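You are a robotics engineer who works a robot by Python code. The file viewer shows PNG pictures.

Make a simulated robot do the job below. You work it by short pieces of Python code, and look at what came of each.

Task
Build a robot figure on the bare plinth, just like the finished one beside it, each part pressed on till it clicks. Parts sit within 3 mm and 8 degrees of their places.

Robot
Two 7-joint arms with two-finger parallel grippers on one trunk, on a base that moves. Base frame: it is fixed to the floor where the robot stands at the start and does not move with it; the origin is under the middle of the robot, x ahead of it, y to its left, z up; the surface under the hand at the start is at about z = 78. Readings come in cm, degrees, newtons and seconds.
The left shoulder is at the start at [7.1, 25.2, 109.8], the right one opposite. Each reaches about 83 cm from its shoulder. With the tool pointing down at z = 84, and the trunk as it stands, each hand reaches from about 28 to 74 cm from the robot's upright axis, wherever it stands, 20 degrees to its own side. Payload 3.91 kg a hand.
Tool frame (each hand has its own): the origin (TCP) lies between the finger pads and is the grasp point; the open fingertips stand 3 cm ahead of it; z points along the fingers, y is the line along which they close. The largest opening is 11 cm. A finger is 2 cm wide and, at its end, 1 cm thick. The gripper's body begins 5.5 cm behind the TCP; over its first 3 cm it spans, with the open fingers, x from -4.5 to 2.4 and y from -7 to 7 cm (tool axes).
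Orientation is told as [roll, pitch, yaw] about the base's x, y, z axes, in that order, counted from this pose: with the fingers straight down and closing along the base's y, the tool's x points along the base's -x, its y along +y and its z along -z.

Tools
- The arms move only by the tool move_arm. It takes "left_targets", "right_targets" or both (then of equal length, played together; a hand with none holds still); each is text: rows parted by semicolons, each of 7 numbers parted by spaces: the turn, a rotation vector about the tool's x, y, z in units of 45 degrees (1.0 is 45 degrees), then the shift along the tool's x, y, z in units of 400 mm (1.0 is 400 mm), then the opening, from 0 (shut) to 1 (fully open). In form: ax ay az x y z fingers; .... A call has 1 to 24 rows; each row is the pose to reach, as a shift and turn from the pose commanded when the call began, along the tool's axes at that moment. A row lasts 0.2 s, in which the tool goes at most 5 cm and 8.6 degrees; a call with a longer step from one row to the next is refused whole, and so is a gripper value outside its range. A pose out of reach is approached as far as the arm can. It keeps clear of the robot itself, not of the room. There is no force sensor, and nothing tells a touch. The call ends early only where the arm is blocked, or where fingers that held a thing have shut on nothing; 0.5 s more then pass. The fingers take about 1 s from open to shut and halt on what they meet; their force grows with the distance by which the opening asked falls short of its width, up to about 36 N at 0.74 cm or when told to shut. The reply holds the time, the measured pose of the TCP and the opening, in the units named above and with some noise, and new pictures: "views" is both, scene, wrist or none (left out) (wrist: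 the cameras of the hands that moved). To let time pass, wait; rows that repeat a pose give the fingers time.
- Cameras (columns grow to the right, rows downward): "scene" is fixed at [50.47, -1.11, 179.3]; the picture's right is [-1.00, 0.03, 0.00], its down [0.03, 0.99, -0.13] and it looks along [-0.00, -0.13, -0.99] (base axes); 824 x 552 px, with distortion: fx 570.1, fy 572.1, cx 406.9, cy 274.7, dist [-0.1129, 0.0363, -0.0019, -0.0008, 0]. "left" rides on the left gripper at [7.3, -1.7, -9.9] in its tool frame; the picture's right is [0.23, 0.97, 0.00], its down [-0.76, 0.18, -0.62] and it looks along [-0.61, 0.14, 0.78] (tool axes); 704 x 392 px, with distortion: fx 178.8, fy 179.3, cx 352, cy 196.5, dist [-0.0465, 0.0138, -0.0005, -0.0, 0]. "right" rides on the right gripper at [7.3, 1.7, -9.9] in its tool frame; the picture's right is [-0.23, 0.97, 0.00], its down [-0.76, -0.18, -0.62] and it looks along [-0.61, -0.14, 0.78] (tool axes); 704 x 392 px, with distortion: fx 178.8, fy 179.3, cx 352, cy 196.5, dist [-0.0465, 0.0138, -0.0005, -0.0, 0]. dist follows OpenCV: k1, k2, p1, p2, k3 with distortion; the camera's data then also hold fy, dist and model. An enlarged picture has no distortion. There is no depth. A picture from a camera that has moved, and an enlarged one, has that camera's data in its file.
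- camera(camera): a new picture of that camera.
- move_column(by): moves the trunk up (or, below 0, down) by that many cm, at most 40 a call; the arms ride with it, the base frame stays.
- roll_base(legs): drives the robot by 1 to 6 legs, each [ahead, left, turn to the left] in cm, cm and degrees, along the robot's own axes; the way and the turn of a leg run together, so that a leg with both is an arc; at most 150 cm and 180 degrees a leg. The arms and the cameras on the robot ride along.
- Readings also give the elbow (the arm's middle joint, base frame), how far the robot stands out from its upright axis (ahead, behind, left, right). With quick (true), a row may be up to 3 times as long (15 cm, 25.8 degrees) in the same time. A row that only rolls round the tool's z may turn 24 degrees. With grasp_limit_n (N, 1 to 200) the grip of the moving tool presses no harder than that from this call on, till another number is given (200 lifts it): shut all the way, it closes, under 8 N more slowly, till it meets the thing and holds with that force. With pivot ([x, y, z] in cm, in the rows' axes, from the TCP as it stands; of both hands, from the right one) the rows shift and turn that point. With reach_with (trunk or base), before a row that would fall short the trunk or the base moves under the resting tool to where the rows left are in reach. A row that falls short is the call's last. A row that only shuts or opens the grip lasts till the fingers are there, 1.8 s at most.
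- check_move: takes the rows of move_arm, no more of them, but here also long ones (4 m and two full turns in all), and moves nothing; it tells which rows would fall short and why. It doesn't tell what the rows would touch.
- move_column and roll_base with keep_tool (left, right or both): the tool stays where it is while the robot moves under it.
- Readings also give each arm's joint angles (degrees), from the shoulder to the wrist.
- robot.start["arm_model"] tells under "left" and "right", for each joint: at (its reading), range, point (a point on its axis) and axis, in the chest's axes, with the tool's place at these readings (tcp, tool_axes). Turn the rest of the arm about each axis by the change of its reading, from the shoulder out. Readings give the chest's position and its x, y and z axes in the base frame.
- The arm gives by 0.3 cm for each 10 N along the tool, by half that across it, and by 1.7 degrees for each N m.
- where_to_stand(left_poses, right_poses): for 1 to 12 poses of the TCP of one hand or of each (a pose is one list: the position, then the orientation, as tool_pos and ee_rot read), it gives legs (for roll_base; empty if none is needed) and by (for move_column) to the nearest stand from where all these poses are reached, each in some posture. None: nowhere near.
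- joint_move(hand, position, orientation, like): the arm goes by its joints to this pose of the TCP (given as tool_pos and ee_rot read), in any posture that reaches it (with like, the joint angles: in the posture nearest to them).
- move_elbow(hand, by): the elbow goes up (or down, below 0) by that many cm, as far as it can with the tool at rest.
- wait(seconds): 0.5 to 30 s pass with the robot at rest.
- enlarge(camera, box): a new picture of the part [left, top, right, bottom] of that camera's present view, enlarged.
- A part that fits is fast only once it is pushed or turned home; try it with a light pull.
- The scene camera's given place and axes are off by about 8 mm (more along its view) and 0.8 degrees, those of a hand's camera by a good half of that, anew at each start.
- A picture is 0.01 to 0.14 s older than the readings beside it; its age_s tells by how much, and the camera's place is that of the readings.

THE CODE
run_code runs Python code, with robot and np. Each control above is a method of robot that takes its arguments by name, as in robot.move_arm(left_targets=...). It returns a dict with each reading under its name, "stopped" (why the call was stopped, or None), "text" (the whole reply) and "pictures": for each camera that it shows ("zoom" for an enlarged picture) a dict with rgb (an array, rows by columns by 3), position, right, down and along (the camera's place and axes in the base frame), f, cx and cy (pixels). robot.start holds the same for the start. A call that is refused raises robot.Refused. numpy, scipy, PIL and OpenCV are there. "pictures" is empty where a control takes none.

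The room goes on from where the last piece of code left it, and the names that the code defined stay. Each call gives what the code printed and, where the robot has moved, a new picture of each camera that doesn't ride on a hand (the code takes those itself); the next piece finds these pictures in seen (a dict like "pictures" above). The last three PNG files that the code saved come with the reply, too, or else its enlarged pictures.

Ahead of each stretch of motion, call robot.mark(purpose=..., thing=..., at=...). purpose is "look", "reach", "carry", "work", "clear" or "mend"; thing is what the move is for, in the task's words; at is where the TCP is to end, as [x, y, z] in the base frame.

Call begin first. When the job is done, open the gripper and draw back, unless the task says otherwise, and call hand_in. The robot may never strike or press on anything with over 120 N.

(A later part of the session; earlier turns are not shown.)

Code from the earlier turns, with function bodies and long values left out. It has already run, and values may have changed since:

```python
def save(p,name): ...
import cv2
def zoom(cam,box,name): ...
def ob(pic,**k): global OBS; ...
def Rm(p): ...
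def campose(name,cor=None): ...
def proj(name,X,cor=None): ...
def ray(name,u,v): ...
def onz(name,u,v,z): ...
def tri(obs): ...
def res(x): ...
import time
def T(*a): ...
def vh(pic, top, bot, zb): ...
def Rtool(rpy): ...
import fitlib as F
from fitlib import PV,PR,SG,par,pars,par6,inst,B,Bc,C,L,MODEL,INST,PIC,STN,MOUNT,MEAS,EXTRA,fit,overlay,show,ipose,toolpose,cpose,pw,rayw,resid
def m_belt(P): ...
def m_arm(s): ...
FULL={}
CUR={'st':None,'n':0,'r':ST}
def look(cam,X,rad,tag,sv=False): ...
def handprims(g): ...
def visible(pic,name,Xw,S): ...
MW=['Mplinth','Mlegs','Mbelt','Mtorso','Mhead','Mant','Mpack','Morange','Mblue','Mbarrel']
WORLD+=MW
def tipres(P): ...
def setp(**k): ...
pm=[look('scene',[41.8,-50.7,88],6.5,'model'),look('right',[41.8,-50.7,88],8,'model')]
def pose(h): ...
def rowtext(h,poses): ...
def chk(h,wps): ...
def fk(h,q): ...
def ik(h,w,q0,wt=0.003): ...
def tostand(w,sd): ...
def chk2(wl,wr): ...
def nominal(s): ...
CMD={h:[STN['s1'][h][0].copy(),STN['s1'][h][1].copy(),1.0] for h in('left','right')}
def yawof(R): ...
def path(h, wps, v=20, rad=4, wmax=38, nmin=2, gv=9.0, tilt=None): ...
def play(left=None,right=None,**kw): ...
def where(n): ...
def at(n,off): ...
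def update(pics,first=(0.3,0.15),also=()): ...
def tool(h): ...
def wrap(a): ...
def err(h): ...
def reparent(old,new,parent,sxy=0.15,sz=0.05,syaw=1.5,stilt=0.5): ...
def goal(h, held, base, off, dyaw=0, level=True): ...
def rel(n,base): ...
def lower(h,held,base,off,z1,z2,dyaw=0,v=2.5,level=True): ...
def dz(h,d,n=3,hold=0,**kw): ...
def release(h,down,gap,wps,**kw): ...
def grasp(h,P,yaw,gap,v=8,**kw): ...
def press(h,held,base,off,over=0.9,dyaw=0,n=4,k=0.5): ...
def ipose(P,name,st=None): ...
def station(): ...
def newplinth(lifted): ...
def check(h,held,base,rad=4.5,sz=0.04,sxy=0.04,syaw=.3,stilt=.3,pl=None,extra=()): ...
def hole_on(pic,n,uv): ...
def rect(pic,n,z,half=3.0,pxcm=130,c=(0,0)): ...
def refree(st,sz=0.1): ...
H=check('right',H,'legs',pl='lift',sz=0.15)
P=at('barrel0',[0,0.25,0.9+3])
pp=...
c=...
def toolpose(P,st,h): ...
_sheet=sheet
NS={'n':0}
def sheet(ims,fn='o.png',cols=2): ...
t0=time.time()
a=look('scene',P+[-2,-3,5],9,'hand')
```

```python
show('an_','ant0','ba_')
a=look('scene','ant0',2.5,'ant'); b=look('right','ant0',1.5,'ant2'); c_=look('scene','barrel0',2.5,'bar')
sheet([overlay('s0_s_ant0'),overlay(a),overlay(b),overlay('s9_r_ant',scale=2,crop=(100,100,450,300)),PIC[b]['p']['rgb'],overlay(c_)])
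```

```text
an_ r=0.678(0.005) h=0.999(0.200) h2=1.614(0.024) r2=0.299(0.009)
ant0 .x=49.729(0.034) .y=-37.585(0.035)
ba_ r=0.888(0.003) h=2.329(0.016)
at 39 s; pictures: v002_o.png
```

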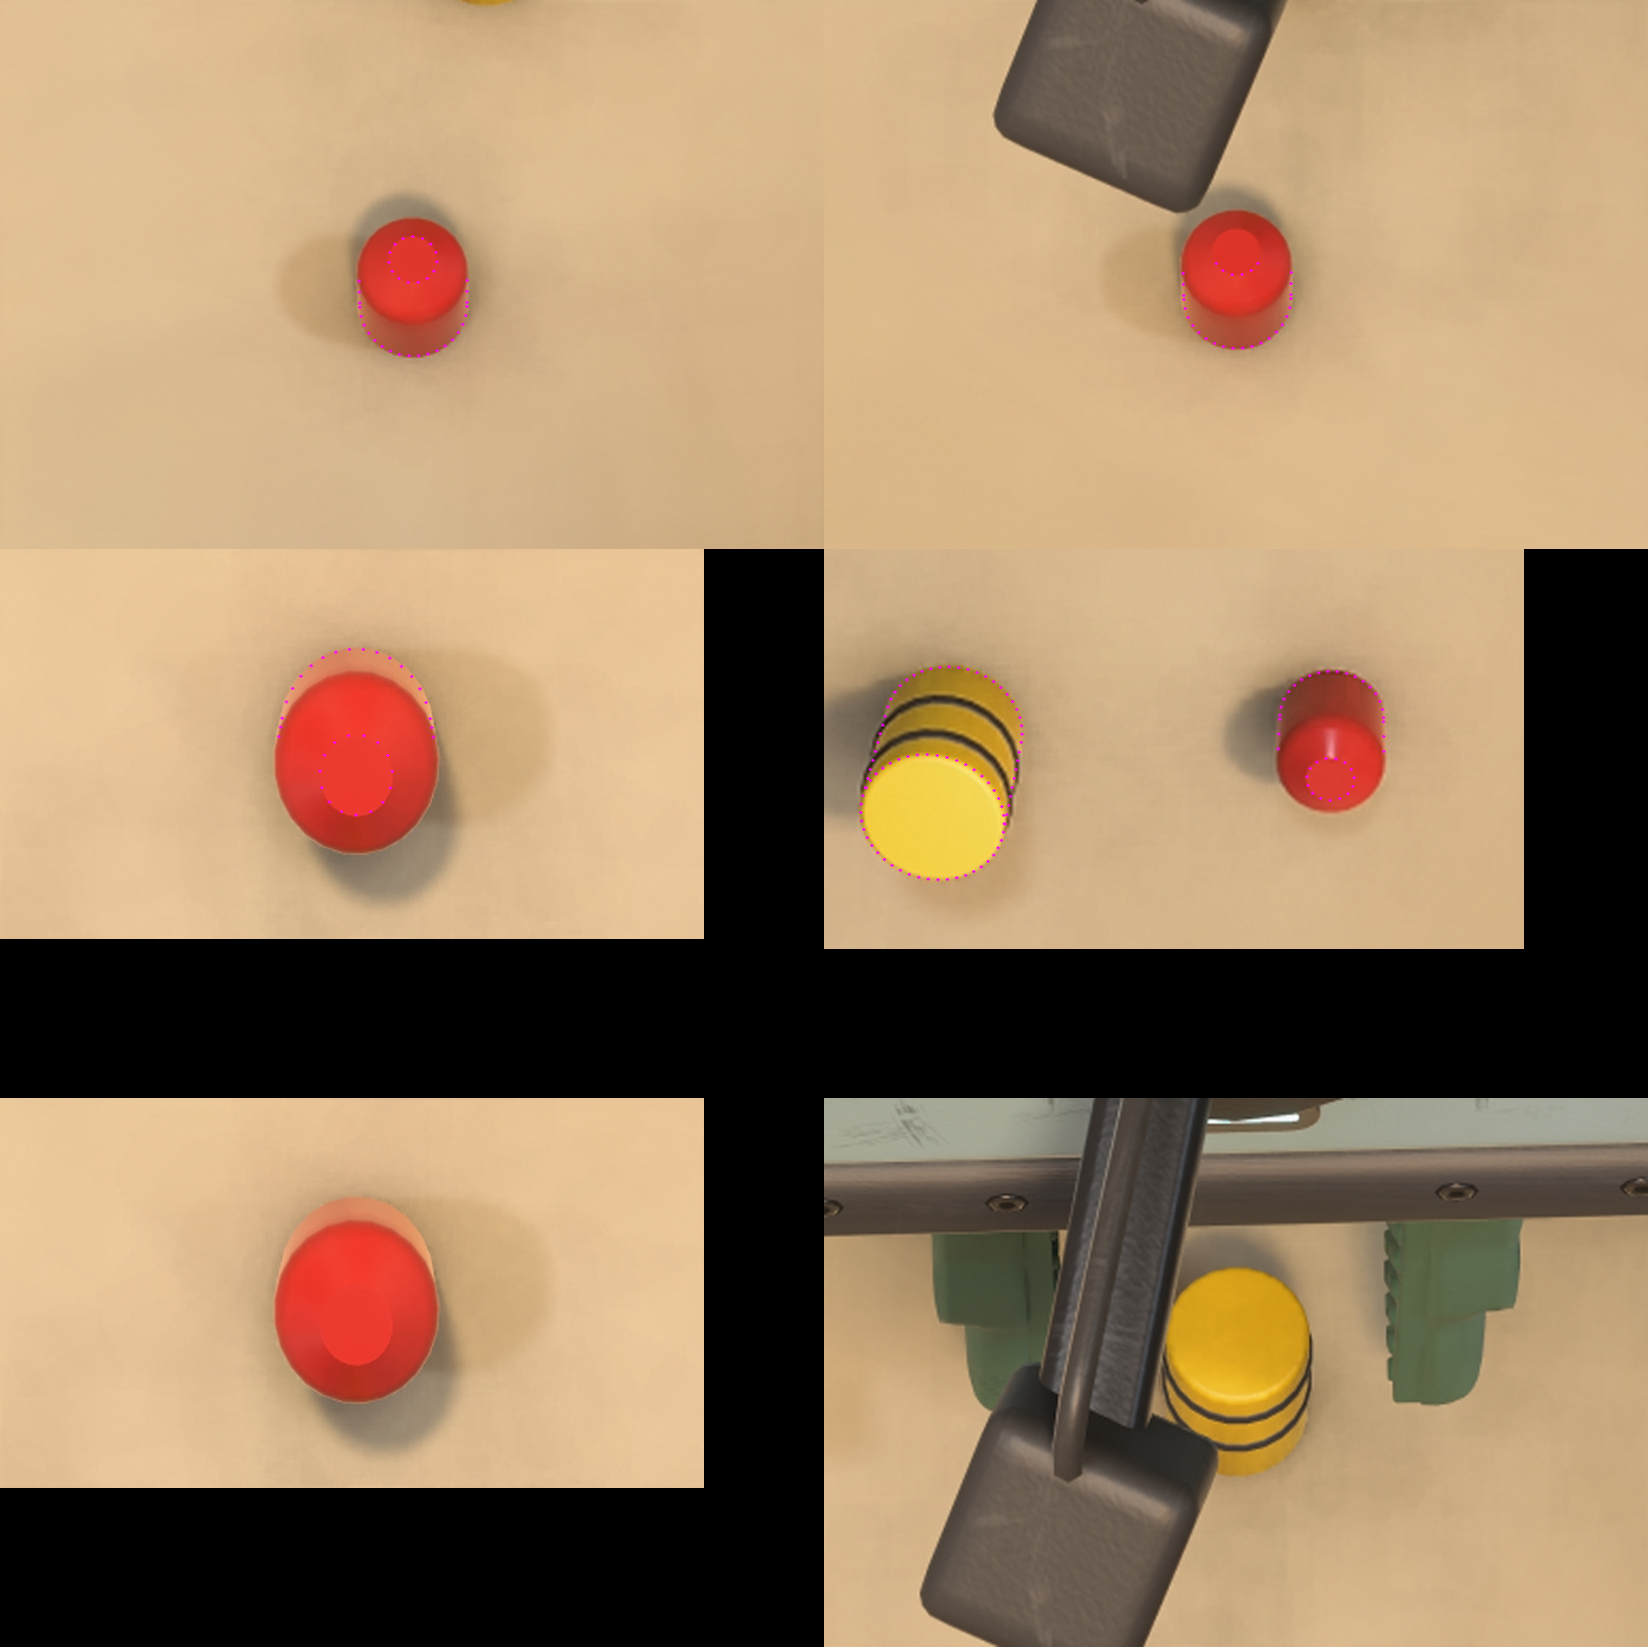

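```python
P=at('barrel0',[0,0.25,0.9+3])
grasp('right',P,-90,3.4,v=6)
station(); reparent('barrel0','barrelG','right',syaw=0.01)
pp=update([look('right','barrelG',3,'barrel'),look('right','ant0',3.5,'ant'),look('right','torso0',5,'torso'),look('right','head0',4,'head')],also=['barrelG'])
show('barrelG'); print(where('barrelG'),err('right'))
sheet([overlay(n) for n in pp])
```

```text
right rows 7 t 41.5 cmd [ 48.45 -42.32  82.59] -90.05 read [48.6, -42.48, 82.42] [-0.1, -0.2, -89.9] gap 1.66 q [122.7, 46.0, -108.1, 106.4, 87.3, -74.2, 133.4] chest [13.09, -7.54, 110.79]
s20 left tcp by cam [51.09  1.04 98.99] rpy [-0.07 -0.09  0.07] read [51.09, 1.01, 99.07] [-0.1, 0.0, 0.1] 4.58
s20 right tcp by cam [ 48.3  -42.43  82.53] rpy [ -0.16  -0.12 -89.93] read [48.6, -42.48, 82.42] [-0.1, -0.2, -89.9] 1.66
s20_left .a=0.000(0.080) .b=0.000(0.080) .c=0.000(0.080) .x=0.000(0.060) .y=0.000(0.060) .z=0.000(0.060)
s20_right .a=-0.014(0.064) .b=-0.040(0.069) .c=-0.004(0.045) .x=0.245(0.026) .y=0.099(0.024) .z=-0.032(0.029)
mat =78.679(0.085)
barrelG .x=0.188(0.038) .y=-0.006(0.024) .z=-3.831(0.046) .a=0.264(0.459) .b=0.247(0.462)
(array([ 48.64, -42.49,  78.65]), array([ 0.11, -0.15, -0.  ])) (array([ 0.2 ,  0.03, -0.11]), array([-0.17, -0.19,  0.12]))
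at 42 s; pictures: scene, v003_o.png
```

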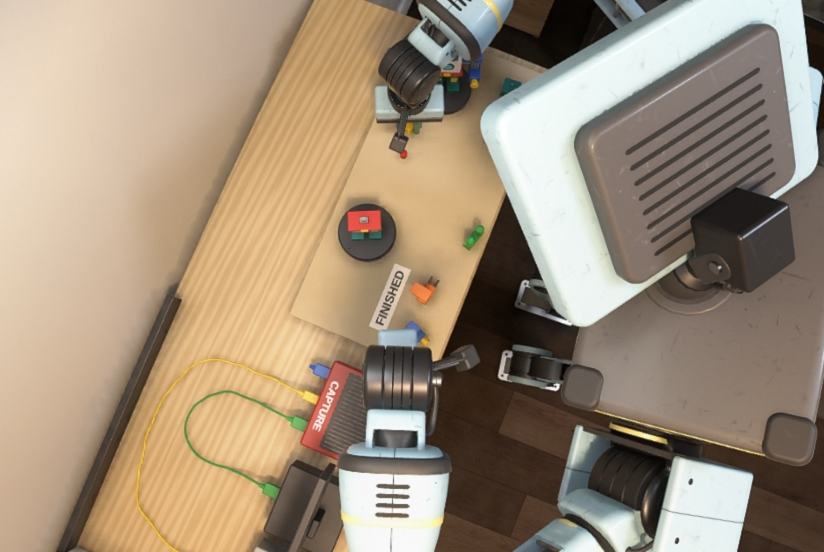

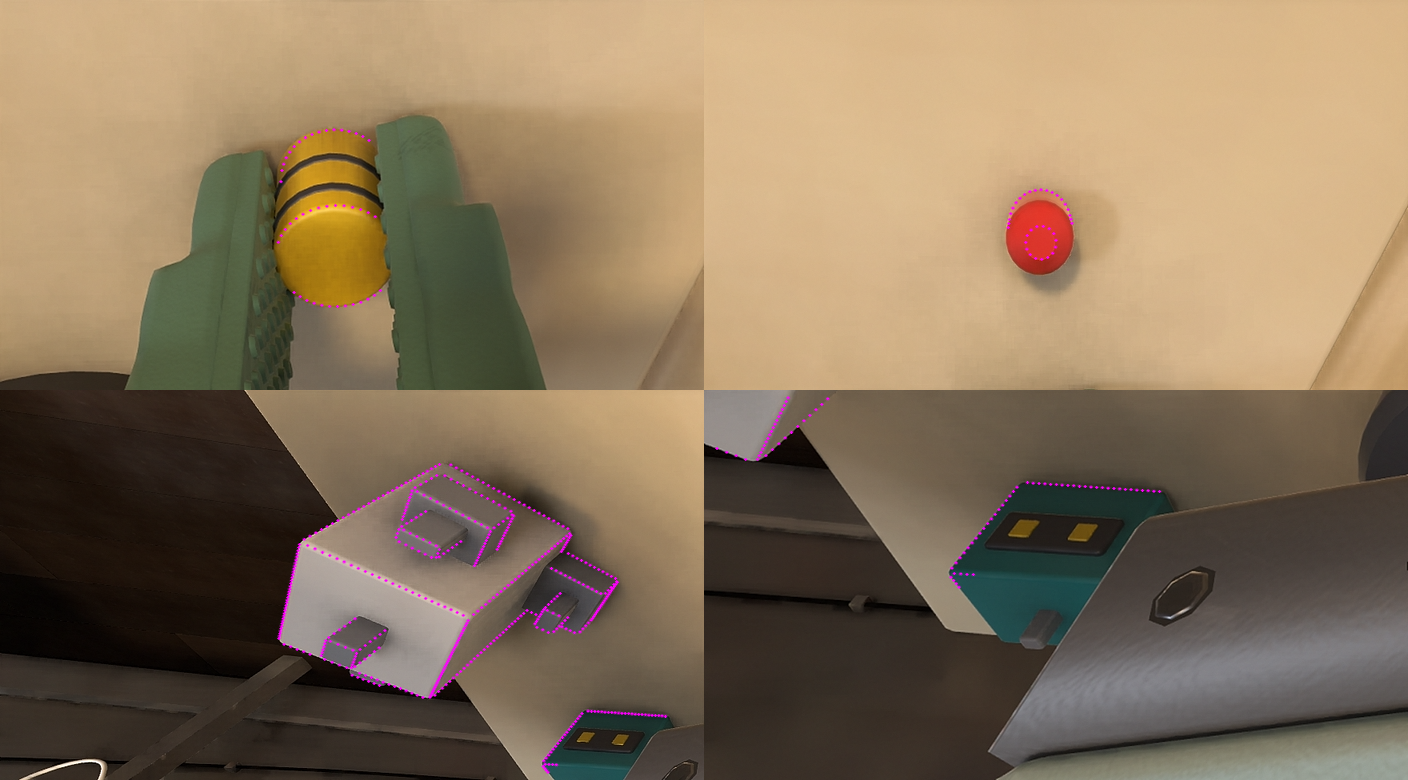

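```python
for k in SG:
    if k[0]=='s' and k[1].isdigit() and k[-1] in 'xy' and SG[k]<0.08: SG[k]=0.08
_station3=station
def station():
    st=_station3()
    for h in('left','right'):
        for c in 'xy': SG['%s_%s.%s'%(st,h,c)]=0.09
    return st
show('pl_')
OFFB=[3.2,3.2,PV['pl_h']]
P,e=goal('right','barrelG','PL',np.add(OFFB,[0,0,1.25]),level=False); c=CMD['right'][1]; print(P,e)
robot.mark(purpose='carry',thing='yellow barrel',at=[P[0],P[1],P[2]-1.25])
play(right=path('right',[(c[0],c[1]+0.3,c[2]+5,-90,0),(54,-32,94.2,e[2],0),(P[0]+0.8,P[1]+1.0,94.2,e[2],0),(P[0]+.2,P[1]+.2,P[2]+2.5,e[2],0),(*P,e[2],0)],v=16,rad=[2.4,3,2.5,1],tilt=e[:2]))
H=check('right','barrelG','PL',rad=3,syaw=.01,sxy=.08,sz=.08,stilt=.6,extra=[('scene',at('PL',[3.2,3.2,3]),4,'bar')])
```

```text
pl_ R=5.150(0.200) r=4.901(0.004) h=1.594(0.008) h0=0.800(0.200) cy=0.402(0.007) sx=1.504(0.005) sw=0.569(0.009) sw2=0.882(0.011) sh=0.805(0.016) bx=3.200(0.010) by=3.200(0.013) bw=0.373(0.006) bh=0.491(0.022)
[ 59.52 -20.19  85.46] [  0.05   0.05 -89.2 ]
right rows 16 t 45.0 cmd [ 59.52 -20.19  85.46] -89.2 read [59.42, -20.16, 85.52] [0.3, 0.2, -89.3] gap 1.66 q [123.0, 6.4, -103.8, 77.8, 95.9, -77.2, 142.7] chest [13.1, -7.55, 110.72]
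s21 left tcp by cam [51.09  1.03 99.  ] rpy [-0.07 -0.09  0.06] read [51.09, 1.0, 99.08] [-0.1, -0.1, 0.1] 4.58
s21 right tcp by cam [ 59.27 -20.25  85.48] rpy [  0.28   0.32 -89.33] read [59.42, -20.16, 85.52] [0.3, 0.2, -89.3] 1.66
s21_left .a=-0.053(0.048) .b=-0.003(0.052) .c=-0.053(0.029) .x=-0.034(0.026) .y=-0.015(0.024) .z=0.046(0.028)
s21_right .a=-0.016(0.059) .b=-0.058(0.066) .c=-0.041(0.044) .x=0.268(0.029) .y=0.112(0.029) .z=-0.002(0.022)
mat =78.684(0.085)
barrelh7. x=0.158(0.026) y=-0.038(0.022) z=-3.800(0.036) a=0.227(0.497) b=0.649(0.465)
REL ([3.133, 3.325, 2.984], array([ 0.95, -0.56, -0.4 ])) ERR (array([0.13, 0.1 , 0.01]), array([ 0.28,  0.25, -0.18]))
at 45 s; pictures: scene, v004_o2.png
```

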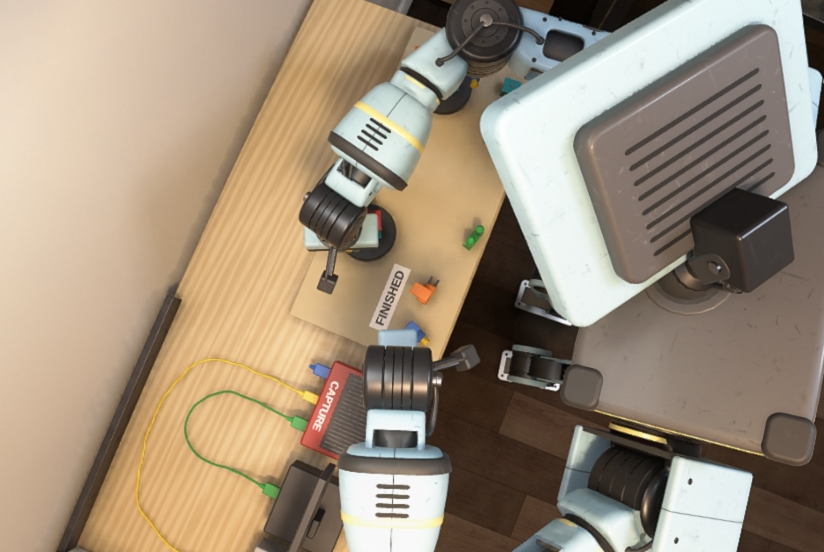

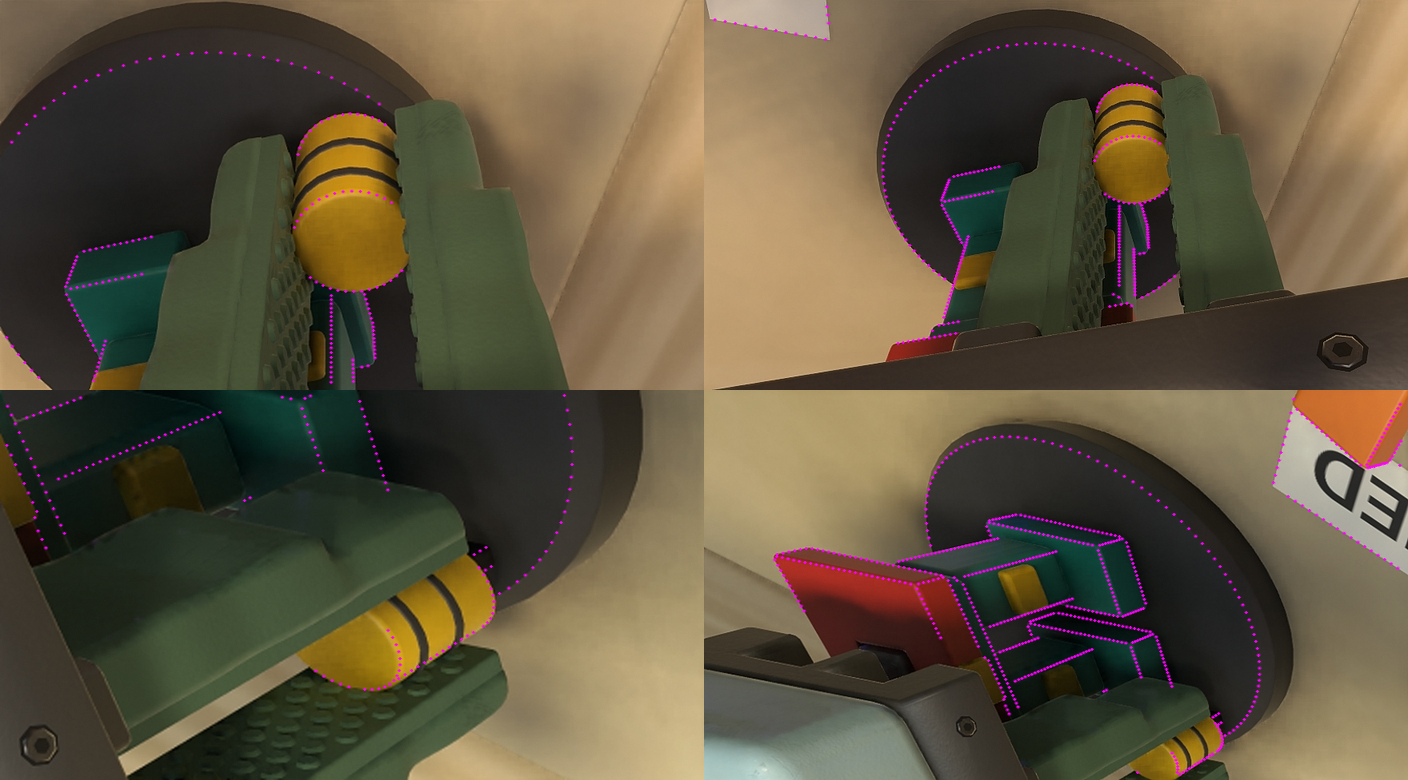

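```python
def lower(h,held,base,off,z1,z2,dyaw=0,v=2.5,level=False,k=0.7,tilt=None):
    P,e=goal(h,held,base,off,dyaw,level); c=CMD[h][1]; P[:2]=c[:2]+k*(P[:2]-c[:2]); y0=yawof(CMD[h][0]); y=y0+k*wrap(e[2]-y0)
    return play(**{h:path(h,[(P[0],P[1],P[2]+z1,y,0),(P[0],P[1],P[2]+z2,y,0)],v=v,rad=0.1,tilt=e[:2] if tilt is None else tilt)})
lower('right',H,'PL',OFFB,1.1,0.85,tilt=(-0.2,0.0))
H=check('right',H,'PL',rad=3,syaw=.01)
d=np.subtract(rel(H,'PL')[0],OFFB)
if max(abs(d[:2]))<0.12:
    lower('right',H,'PL',OFFB,d[2]-0.1,0.15)
    H=check('right',H,'PL',rad=3,syaw=.01,sz=0.08)
```

```text
right rows 3 t 45.8 cmd [ 59.57 -20.28  84.92] -88.93 read [59.64, -20.35, 85.11] [-0.3, 0.1, -88.8] gap 1.66 q [122.4, 6.2, -103.9, 76.9, 96.0, -77.3, 141.5] chest [13.11, -7.53, 110.72]
s22 left tcp by cam [51.09  1.05 98.99] rpy [-0.07 -0.08  0.07] read [51.1, 1.02, 99.07] [-0.1, 0.0, 0.1] 4.58
s22 right tcp by cam [ 59.56 -20.34  84.97] rpy [ -0.37   0.24 -88.78] read [59.64, -20.35, 85.11] [-0.3, 0.1, -88.8] 1.66
s22_left .a=-0.049(0.048) .b=-0.008(0.052) .c=-0.048(0.028) .x=-0.023(0.026) .y=-0.019(0.024) .z=0.045(0.028)
s22_right .a=-0.011(0.058) .b=-0.055(0.066) .c=-0.028(0.042) .x=0.070(0.027) .y=0.147(0.027) .z=0.024(0.021)
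mat =78.683(0.085)
barrelh8. x=0.139(0.020) y=-0.028(0.017) z=-3.785(0.027) a=0.137(0.277) b=0.607(0.277)
REL ([3.201, 3.289, 2.516], array([0.84, 0.17, 0.14])) ERR (array([0.18, 0.14, 0.06]), array([-0.11,  0.23,  0.12]))
right rows 4 t 46.9 cmd [ 59.57 -20.34  84.15] -89.02 read [59.63, -20.42, 84.44] [-0.2, 0.3, -88.9] gap 1.66 q [121.8, 6.2, -104.1, 76.6, 95.4, -76.9, 141.5] chest [13.06, -7.53, 110.73]
s23 left tcp by cam [51.06  1.04 99.  ] rpy [-0.07 -0.11  0.06] read [51.06, 1.02, 99.08] [-0.1, -0.1, 0.1] 4.58
s23 right tcp by cam [ 59.53 -20.42  84.43] rpy [ -0.13   0.35 -88.85] read [59.63, -20.42, 84.44] [-0.2, 0.3, -88.9] 1.66
s23_left .a=-0.050(0.048) .b=-0.001(0.052) .c=-0.029(0.027) .x=-0.031(0.026) .y=-0.011(0.023) .z=0.035(0.028)
s23_right .a=-0.026(0.058) .b=-0.008(0.067) .c=-0.022(0.043) .x=0.111(0.026) .y=0.138(0.026) .z=0.005(0.022)
mat =78.685(0.085)
barrelh9. x=0.130(0.021) y=-0.033(0.017) z=-3.779(0.032) a=0.073(0.275) b=0.579(0.277)
REL ([3.226, 3.224, 1.959], array([0.9 , 0.05, 0.09])) ERR (array([0.2 , 0.13, 0.27]), array([0.07, 0.33, 0.15]))
at 47 s; pictures: scene, v005_o2.png, v006_o2.png
```

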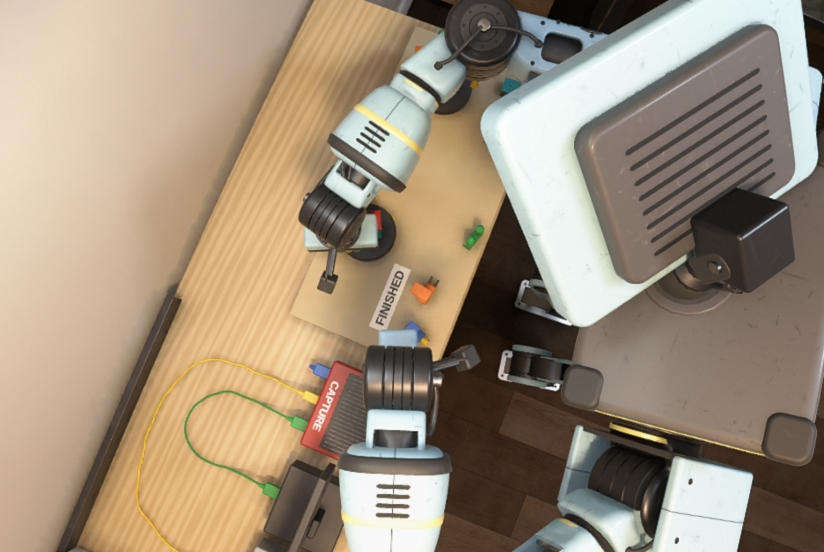

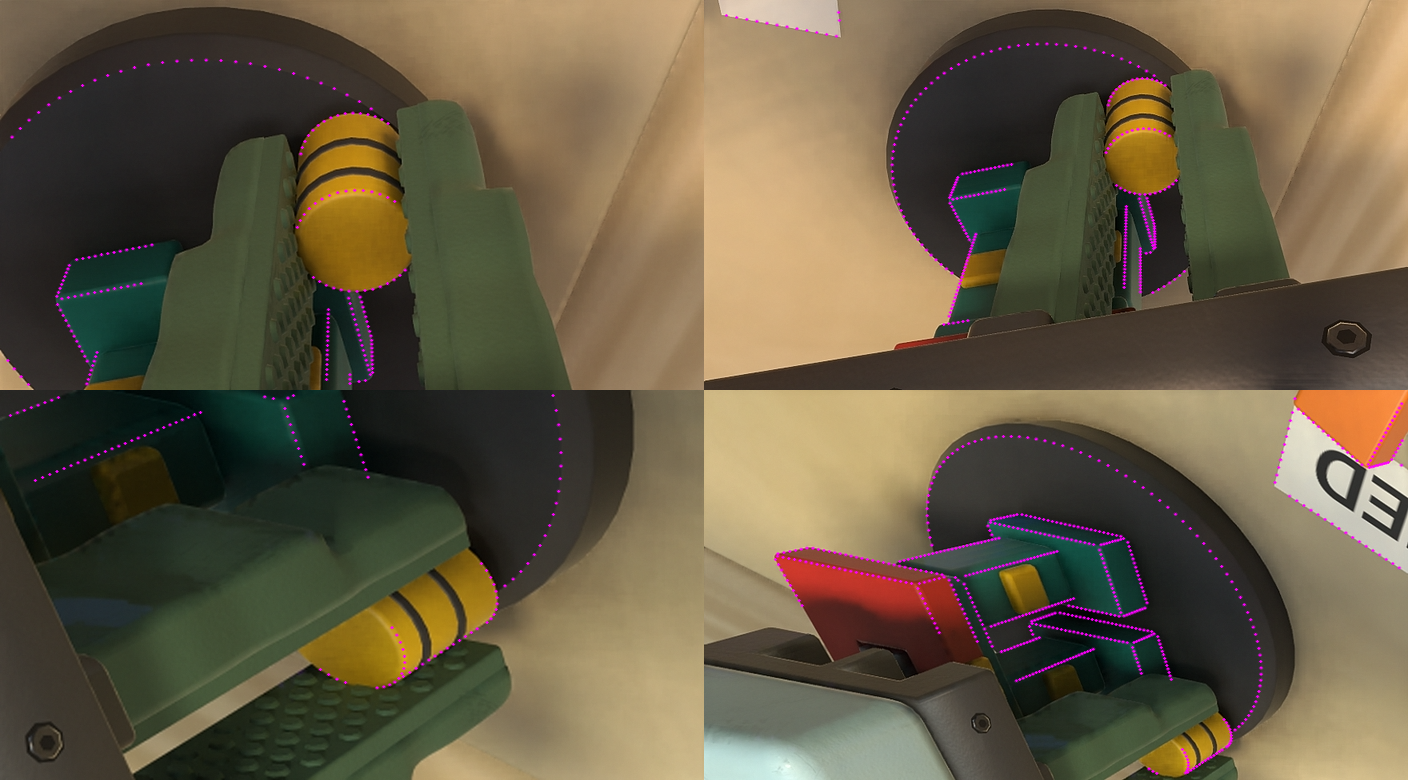

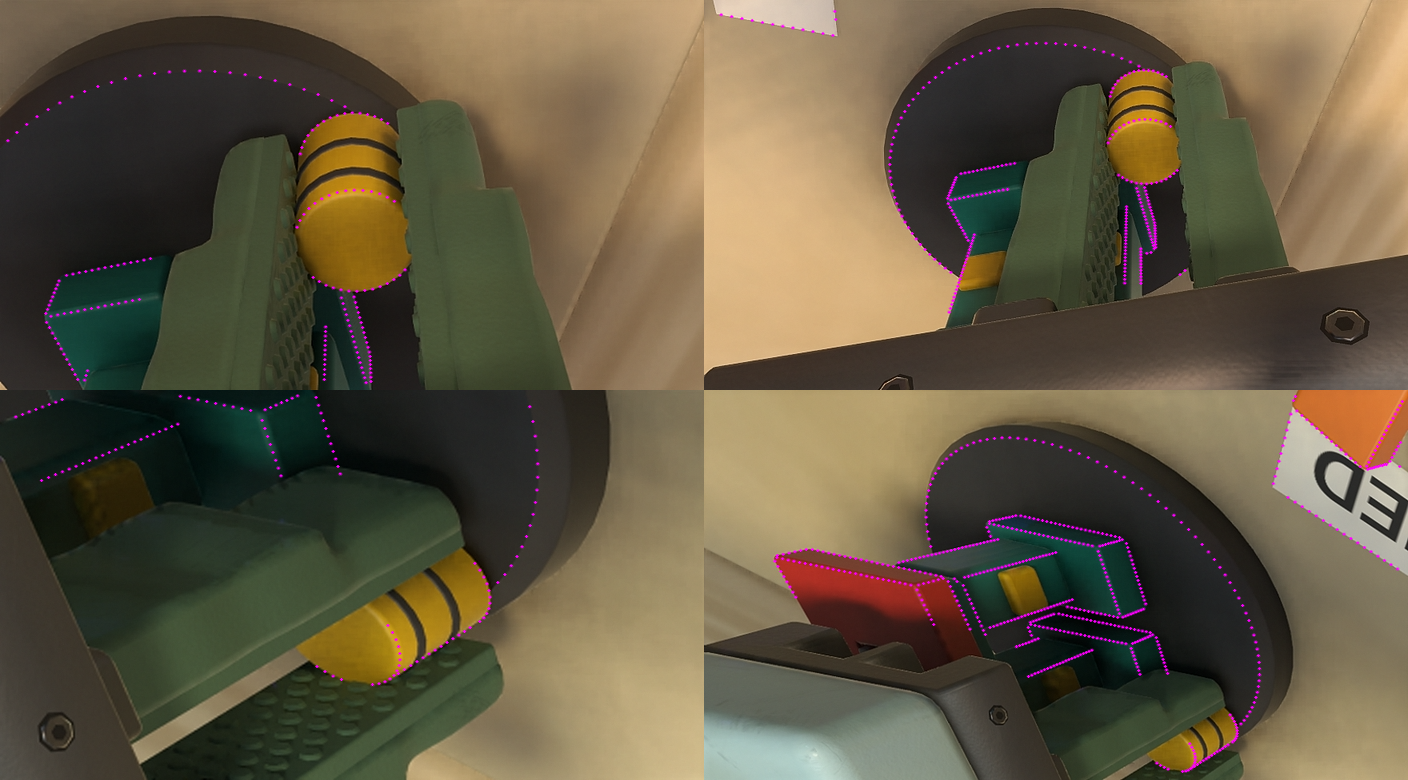

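```python
robot.mark(purpose='work',thing='yellow barrel: press home on the plinth',at=list(tool('right')[0]-[0,0,0.36]))
press('right',H,'PL',OFFB,over=0.6,n=3)
H=check('right',H,'PL',rad=3,syaw=.01,sz=0.15)
def crop(pic,X,half,scale,gam=0.55):
    u,v=pw(pic,X)[0]; I=PIC[pic]['p']['rgb']; M=np.array([[scale,0,scale*(half-u)],[0,scale,scale*(half-v)]])
    return (255*(cv2.warpAffine(I,M,(int(2*half*scale),)*2,flags=cv2.INTER_CUBIC)/255.)**gam).astype(np.uint8)
X=at('PL',[3.2,3.2,1.9]); sheet([crop(n,X,30,8) for n in('s2_l_plinth','s3_l_plinth','s2_l_legs','s1_l_plinth','R_plinth','s8_l_legs')],cols=3)
for n in('s2_l_plinth','s3_l_plinth','R_plinth'): print(n,np.linalg.norm(np.diff(pw(n,np.array([X,X+[0,0,1]])),axis=0))*8)
```

```text
right rows 3 t 47.7 cmd [ 59.56 -20.36  83.19] -89.02 read [59.66, -20.27, 84.09] [0.0, 0.5, -89.0] gap 1.66 q [121.3, 6.2, -104.1, 76.4, 95.0, -76.6, 141.4] chest [12.97, -7.38, 110.79]
s24 left tcp by cam [50.96  0.98 99.12] rpy [-0.15 -0.15  0.06] read [51.09, 1.09, 99.12] [-0.1, -0.1, 0.1] 4.58
s24 right tcp by cam [ 59.47 -20.44  84.08] rpy [ -0.04   0.42 -88.83] read [59.66, -20.27, 84.09] [0.0, 0.5, -89.0] 1.66
s24_left .a=0.038(0.047) .b=-0.013(0.052) .c=-0.039(0.027) .x=-0.018(0.025) .y=0.061(0.023) .z=-0.043(0.028)
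s24_right .a=-0.017(0.058) .b=-0.024(0.067) .c=-0.036(0.042) .x=0.153(0.025) .y=0.139(0.025) .z=-0.001(0.022)
mat =78.690(0.085)
barrelh10. x=0.122(0.021) y=-0.033(0.017) z=-3.765(0.034) a=0.045(0.274) b=0.565(0.276)
REL ([3.223, 3.226, 1.611], array([ 0.96, -0.02,  0.11])) ERR (array([0.2 , 0.13, 0.88]), array([0.18, 0.4 , 0.16]))
s2_l_plinth 131.65477112739975
s3_l_plinth 159.76280385370893
R_plinth 109.33320720713695
at 48 s; pictures: scene, v007_o2.png, v008_o.png
```

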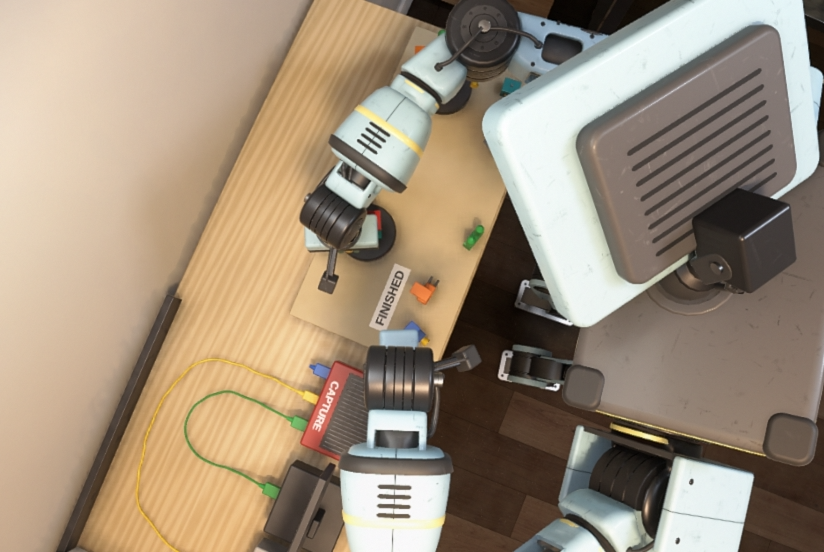

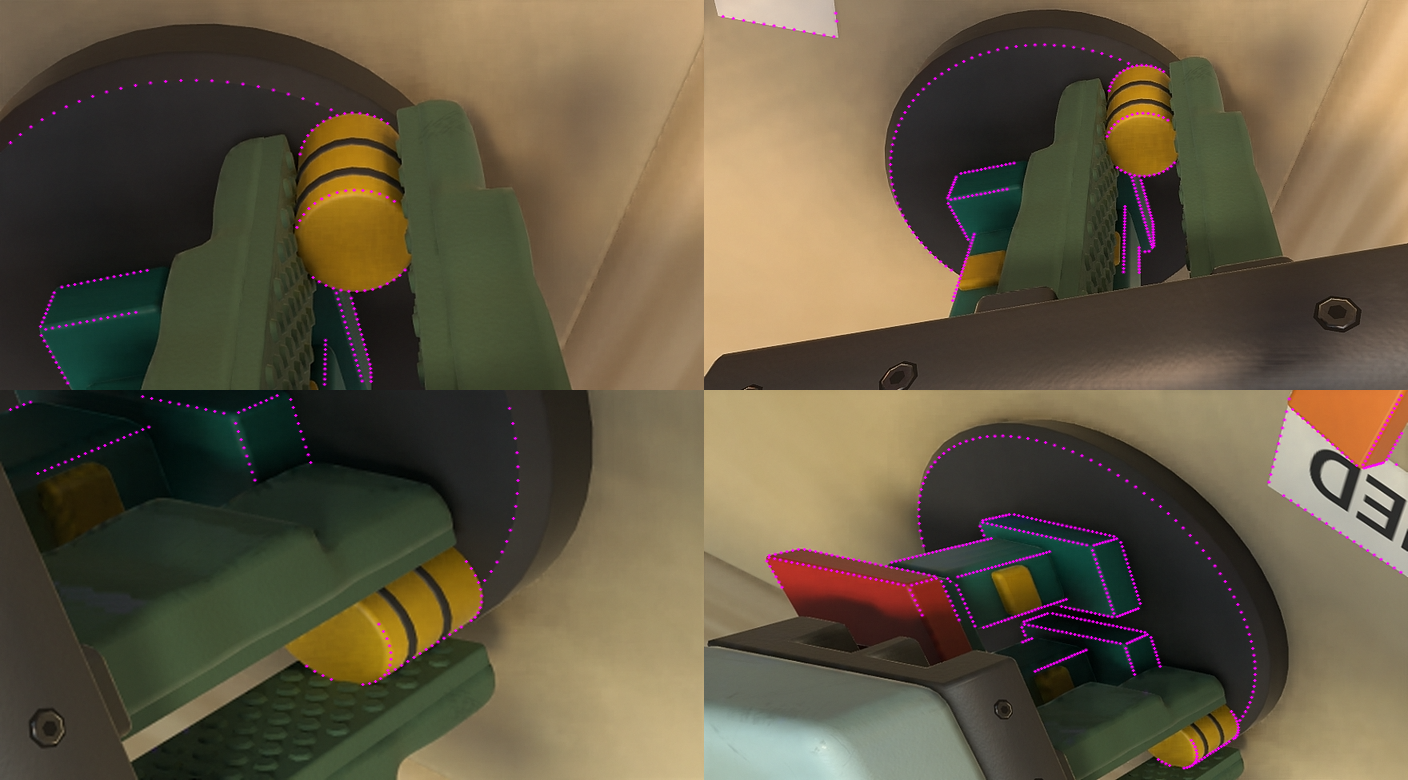

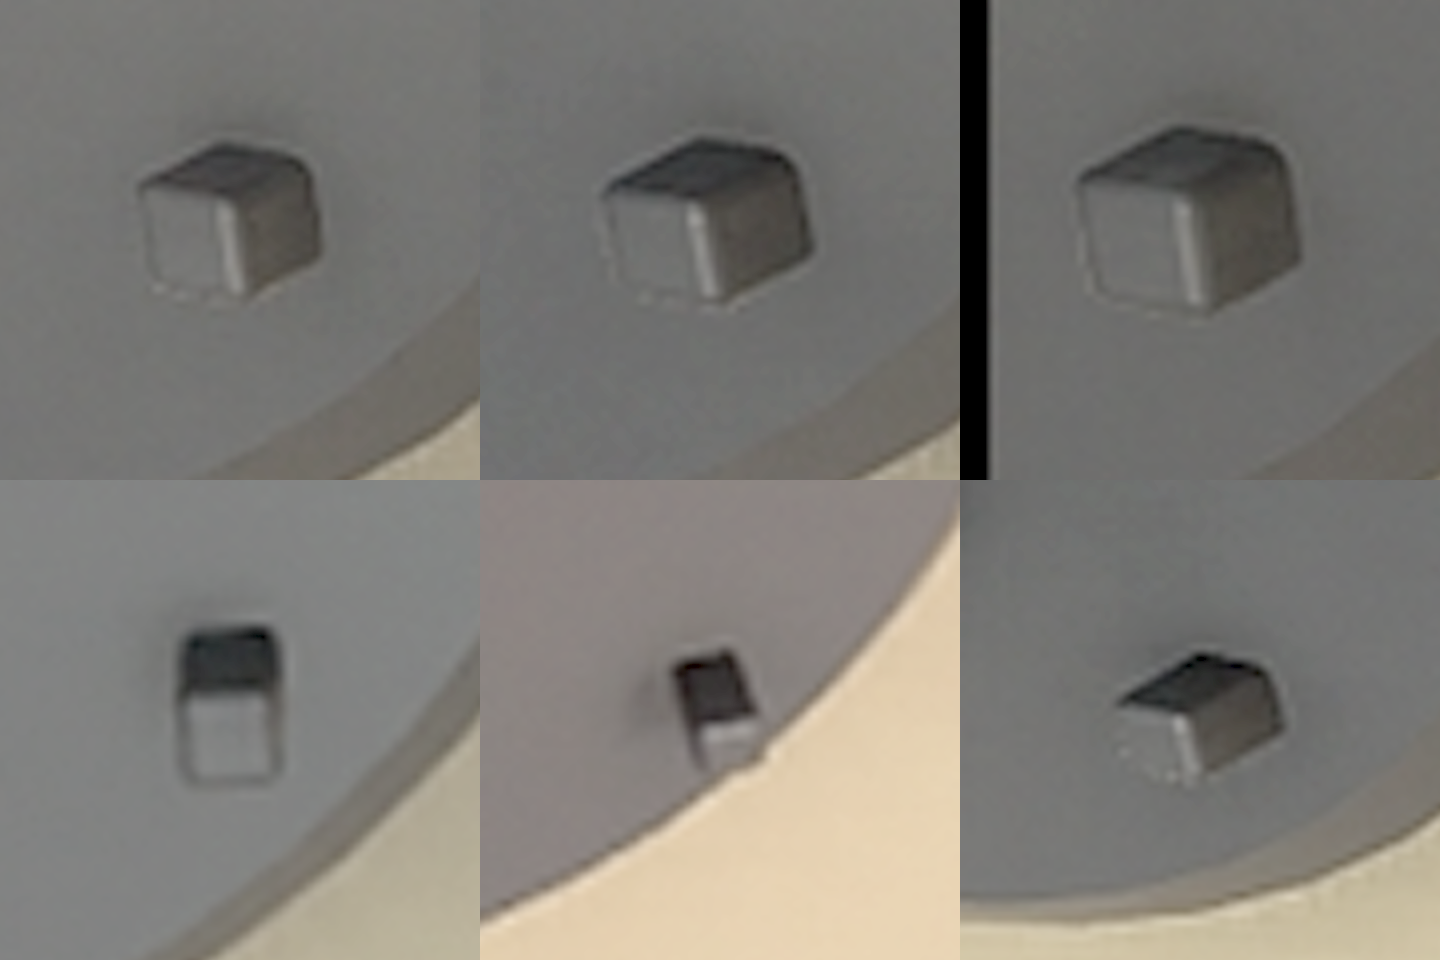

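```python
setp(pl_bh=0.7); SG['pl_bh']=0.01
robot.mark(purpose='work',thing='yellow barrel: check with a light pull',at=list(tool('right')[0]))
dz('right',0.88+0.15,3)
H=check('right',H,'PL',rad=3,syaw=.01,pl='lift')
```

```text
right rows 3 t 48.8 cmd [ 59.56 -20.36  84.22] -89.02 read [59.6, -20.56, 84.07] [-0.2, 0.2, -88.9] gap 1.66 q [121.4, 6.3, -103.9, 76.7, 95.0, -76.9, 141.5] chest [13.14, -7.42, 110.7]
s25 left tcp by cam [51.01  0.92 99.15] rpy [-0.2   0.01  0.06] read [51.17, 0.99, 99.07] [-0.1, 0.0, 0.1] 4.58
s25 right tcp by cam [ 59.54 -20.55  84.16] rpy [ -0.23   0.32 -88.85] read [59.6, -20.56, 84.07] [-0.2, 0.2, -88.9] 1.66
s25_left .a=0.081(0.054) .b=-0.045(0.055) .c=-0.006(0.043) .x=0.067(0.026) .y=0.106(0.025) .z=-0.066(0.029)
s25_right .a=-0.022(0.061) .b=-0.016(0.069) .c=-0.009(0.049) .x=0.112(0.026) .y=0.148(0.025) .z=-0.025(0.023)
mat =78.695(0.085)
barrelh11. x=0.119(0.020) y=-0.036(0.017) z=-3.765(0.027) a=0.014(0.273) b=0.564(0.275)
plinth_s25. x=56.557(0.033) y=-23.679(0.034) z=0.008(0.020) c=0.720(0.227) a=-0.002(0.155) b=-0.106(0.136)
REL ([3.228, 3.219, 1.647], array([0.86, 0.31, 0.35])) ERR (array([ 0.23,  0.04, -0.09]), array([-0.02,  0.29,  0.16]))
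at 49 s; pictures: scene, v009_o2.png
```

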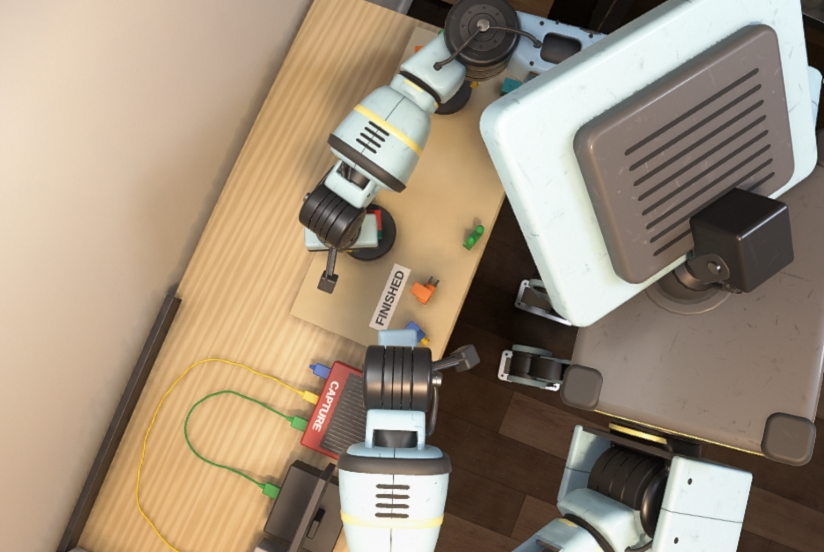

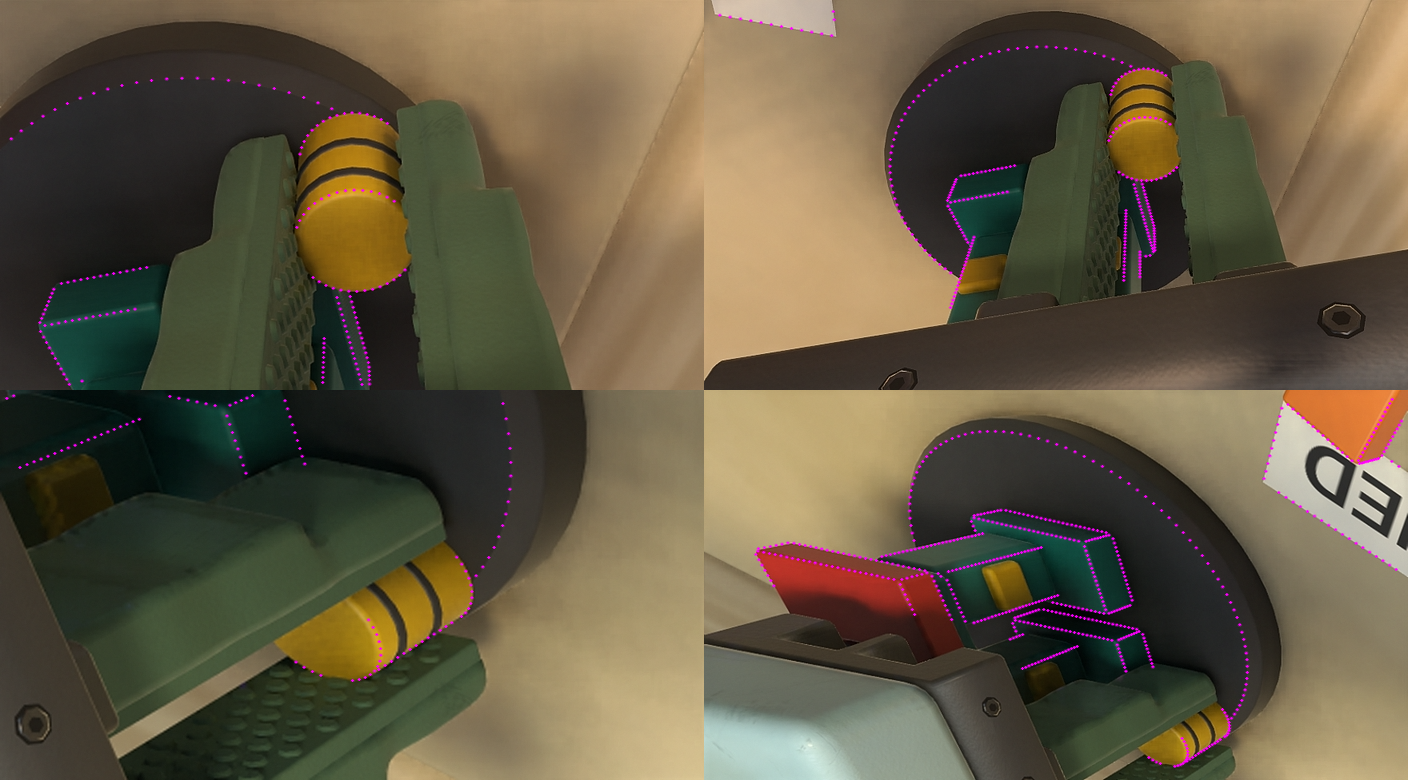

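```python
c=CMD['right'][1]; P=at('torso0',[0,0,2.2+3]); t,e=where('torso0')
robot.mark(purpose='clear',thing='yellow barrel',at=[c[0]+.5,c[1]+.8,93])
play(right=release('right',0.15,3.0,[(c[0],c[1]+.1,c[2]+2.5,-89,3.0),(c[0]+.5,c[1]+.8,93.2,-89,3.0)],v=16,tilt=(0,0)))
robot.mark(purpose='reach',thing='torso',at=list(P))
wp=[(55,-24,94.5,-70,3.4),(P[0]+1.0,P[1]+1.0,93,e[2]-3,5.2),(P[0],P[1],P[2]+4.5,e[2],5.2),(P[0],P[1],P[2]+2.5,e[2],5.2)]
try: play(right=path('right',wp,rad=[2,4,1],wmax=75))
except robot.Refused as x:
    print('refused',x); play(right=path('right',wp,rad=[2,4,1]))
print(CUR['r']['right_elbow'])
station(); newplinth(False)
inst('barrel','barrel',3.2,3.2,PV['pl_h'],0,'PL',sxy=0.05,sz=0.1,syaw=.01,stilt=.5); WORLD[WORLD.index(H)]='barrel'
pp=update([look('right','torso0',5,'torso'),look('right','ant0',3.5,'ant'),look('right','pack0',4,'pack'),look('right','label',6,'label'),look('left','legs',6,'legs'),look('left','label',6,'label'),look('scene','legs',6.5,'legs')],also=[CUR['pl'],'barrel'])
show(CUR['pl']+'.','barrel.','belt.','torso0'); print(tool('right'),err('right'))
sheet([overlay(n) for n in pp])
```

```text
right rows 8 t 50.9 cmd [ 60.06 -19.56  93.2 ] -89.0 read [60.16, -19.65, 93.26] [-0.2, 0.2, -88.9] gap 3.04 q [128.7, 5.5, -98.6, 75.5, 100.8, -84.8, 140.8] chest [13.11, -7.41, 110.75]
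refused row 3 steps farther than a row can; nothing moved
right rows 20 t 55.3 cmd [ 31.61 -40.57  86.4 ] 31.39 read [31.63, -40.68, 86.41] [0.1, 0.2, 31.5] gap 5.23 q [121.5, 68.0, -102.5, 143.1, 81.7, -83.0, 27.1] chest [13.02, -7.44, 110.84]
[13.31, -64.85, 109.31]
s26 left tcp by cam [51.    0.93 99.13] rpy [-0.19  0.01  0.07] read [51.16, 0.99, 99.05] [-0.1, 0.0, 0.1] 4.58
s26 right tcp by cam [ 31.45 -40.59  86.26] rpy [ 0.05  0.23 31.48] read [31.63, -40.68, 86.41] [0.1, 0.2, 31.5] 5.23
s26_left .a=0.094(0.049) .b=-0.075(0.050) .c=0.004(0.028) .x=0.053(0.024) .y=0.096(0.022) .z=-0.048(0.027)
s26_right .a=-0.002(0.072) .b=-0.002(0.076) .c=-0.051(0.063) .x=0.025(0.027) .y=-0.159(0.026) .z=0.125(0.025)
mat =78.694(0.085)
plinth_s26. x=56.565(0.030) y=-23.677(0.031) c=0.486(0.183)
barrel. x=3.226(0.020) y=3.175(0.024) z=1.600(0.041) a=0.173(0.431) b=0.189(0.415)
belt. x=0.001(0.005) y=0.088(0.008) z=5.994(0.012) c=-0.003(0.153) a=-0.061(0.146) b=0.019(0.140)
torso0 .x=31.604(0.038) .y=-40.566(0.038) .c=31.385(0.061)
(array([ 31.62, -40.67,  86.38]), array([ 0.04,  0.23, 31.42])) (array([ 0.01, -0.1 , -0.02]), array([0.04, 0.23, 0.03]))
at 55 s; pictures: scene
```

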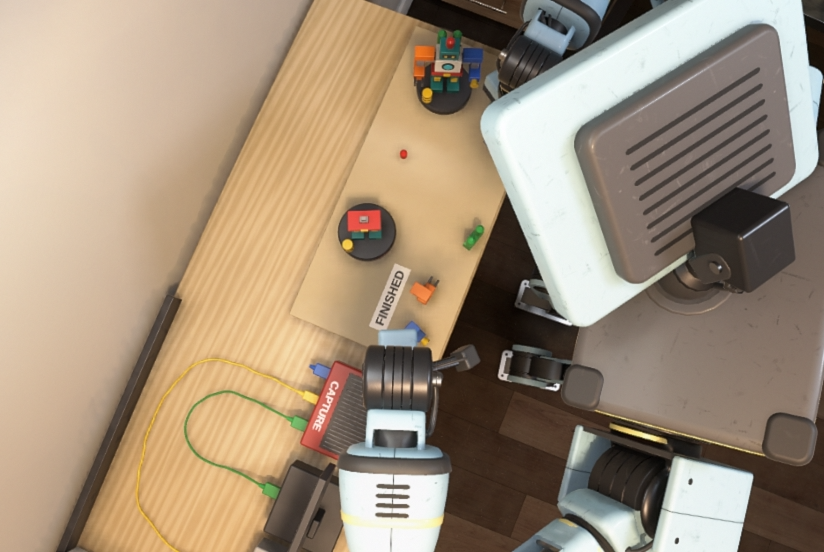

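```python
P=at('torso0',[0,0,2.2+3]); t,e=where('torso0')
grasp('right',P,e[2],4.7,v=6)
station(); reparent('torso0','torsoG','right')
pq=update([look('right','torsoG',4.7,'torso'),look('right','pack0',4,'pack'),look('right','head0',4,'head')],also=['torsoG'])
show('torsoG','to_'); print(where('torsoG'),err('right'))
sheet([overlay(n) for n in [pp[0],pp[4]]+pq])
```

```text
right rows 7 t 57.4 cmd [ 31.59 -40.46  83.9 ] 31.37 read [31.65, -40.52, 83.9] [0.0, 0.2, 31.5] gap 3.1 q [120.8, 67.1, -107.0, 142.2, 77.3, -79.9, 27.8] chest [13.14, -7.61, 110.63]
s27 left tcp by cam [51.    0.93 99.13] rpy [-0.19  0.01  0.07] read [51.15, 0.99, 99.06] [-0.1, 0.0, 0.1] 4.58
s27 right tcp by cam [ 31.6  -40.54  83.89] rpy [-0.    0.17 31.51] read [31.65, -40.52, 83.9] [0.0, 0.2, 31.5] 3.1
s27_left .a=0.000(0.080) .b=0.000(0.080) .c=0.000(0.080) .x=0.000(0.090) .y=0.000(0.090) .z=0.000(0.060)
s27_right .a=-0.012(0.078) .b=0.017(0.078) .c=-0.012(0.078) .x=-0.147(0.030) .y=-0.120(0.030) .z=0.008(0.034)
mat =78.697(0.085)
torsoG .x=0.022(0.025) .y=-0.042(0.016) .z=-5.189(0.029) .c=0.011(0.136) .a=-0.077(0.197) .b=0.007(0.253)
to_ w=4.396(0.006) d=3.191(0.005) h=3.769(0.011) bx=3.784(0.005) bd=1.584(0.009) bz=2.474(0.018) bz0=1.701(0.029) sx=3.197(0.005) sw=0.491(0.010) sd=0.790(0.010) sh=0.793(0.019) nw=0.881(0.014) nd=0.587(0.009) nh=0.803(0.013) kw=2.375(0.015) ky=-3.187(0.007) kz=0.760(0.019) ksy=-2.494(0.008) ksw=0.995(0.026) ksd=0.484(0.017) ksh=0.800(0.030)
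(array([ 31.62, -40.63,  78.7 ]), array([-0.08,  0.2 , 31.51])) (array([ 0.  , -0.13, -0.01]), array([0.02, 0.3 , 0.13]))
at 57 s; pictures: scene, v011_o.png
```

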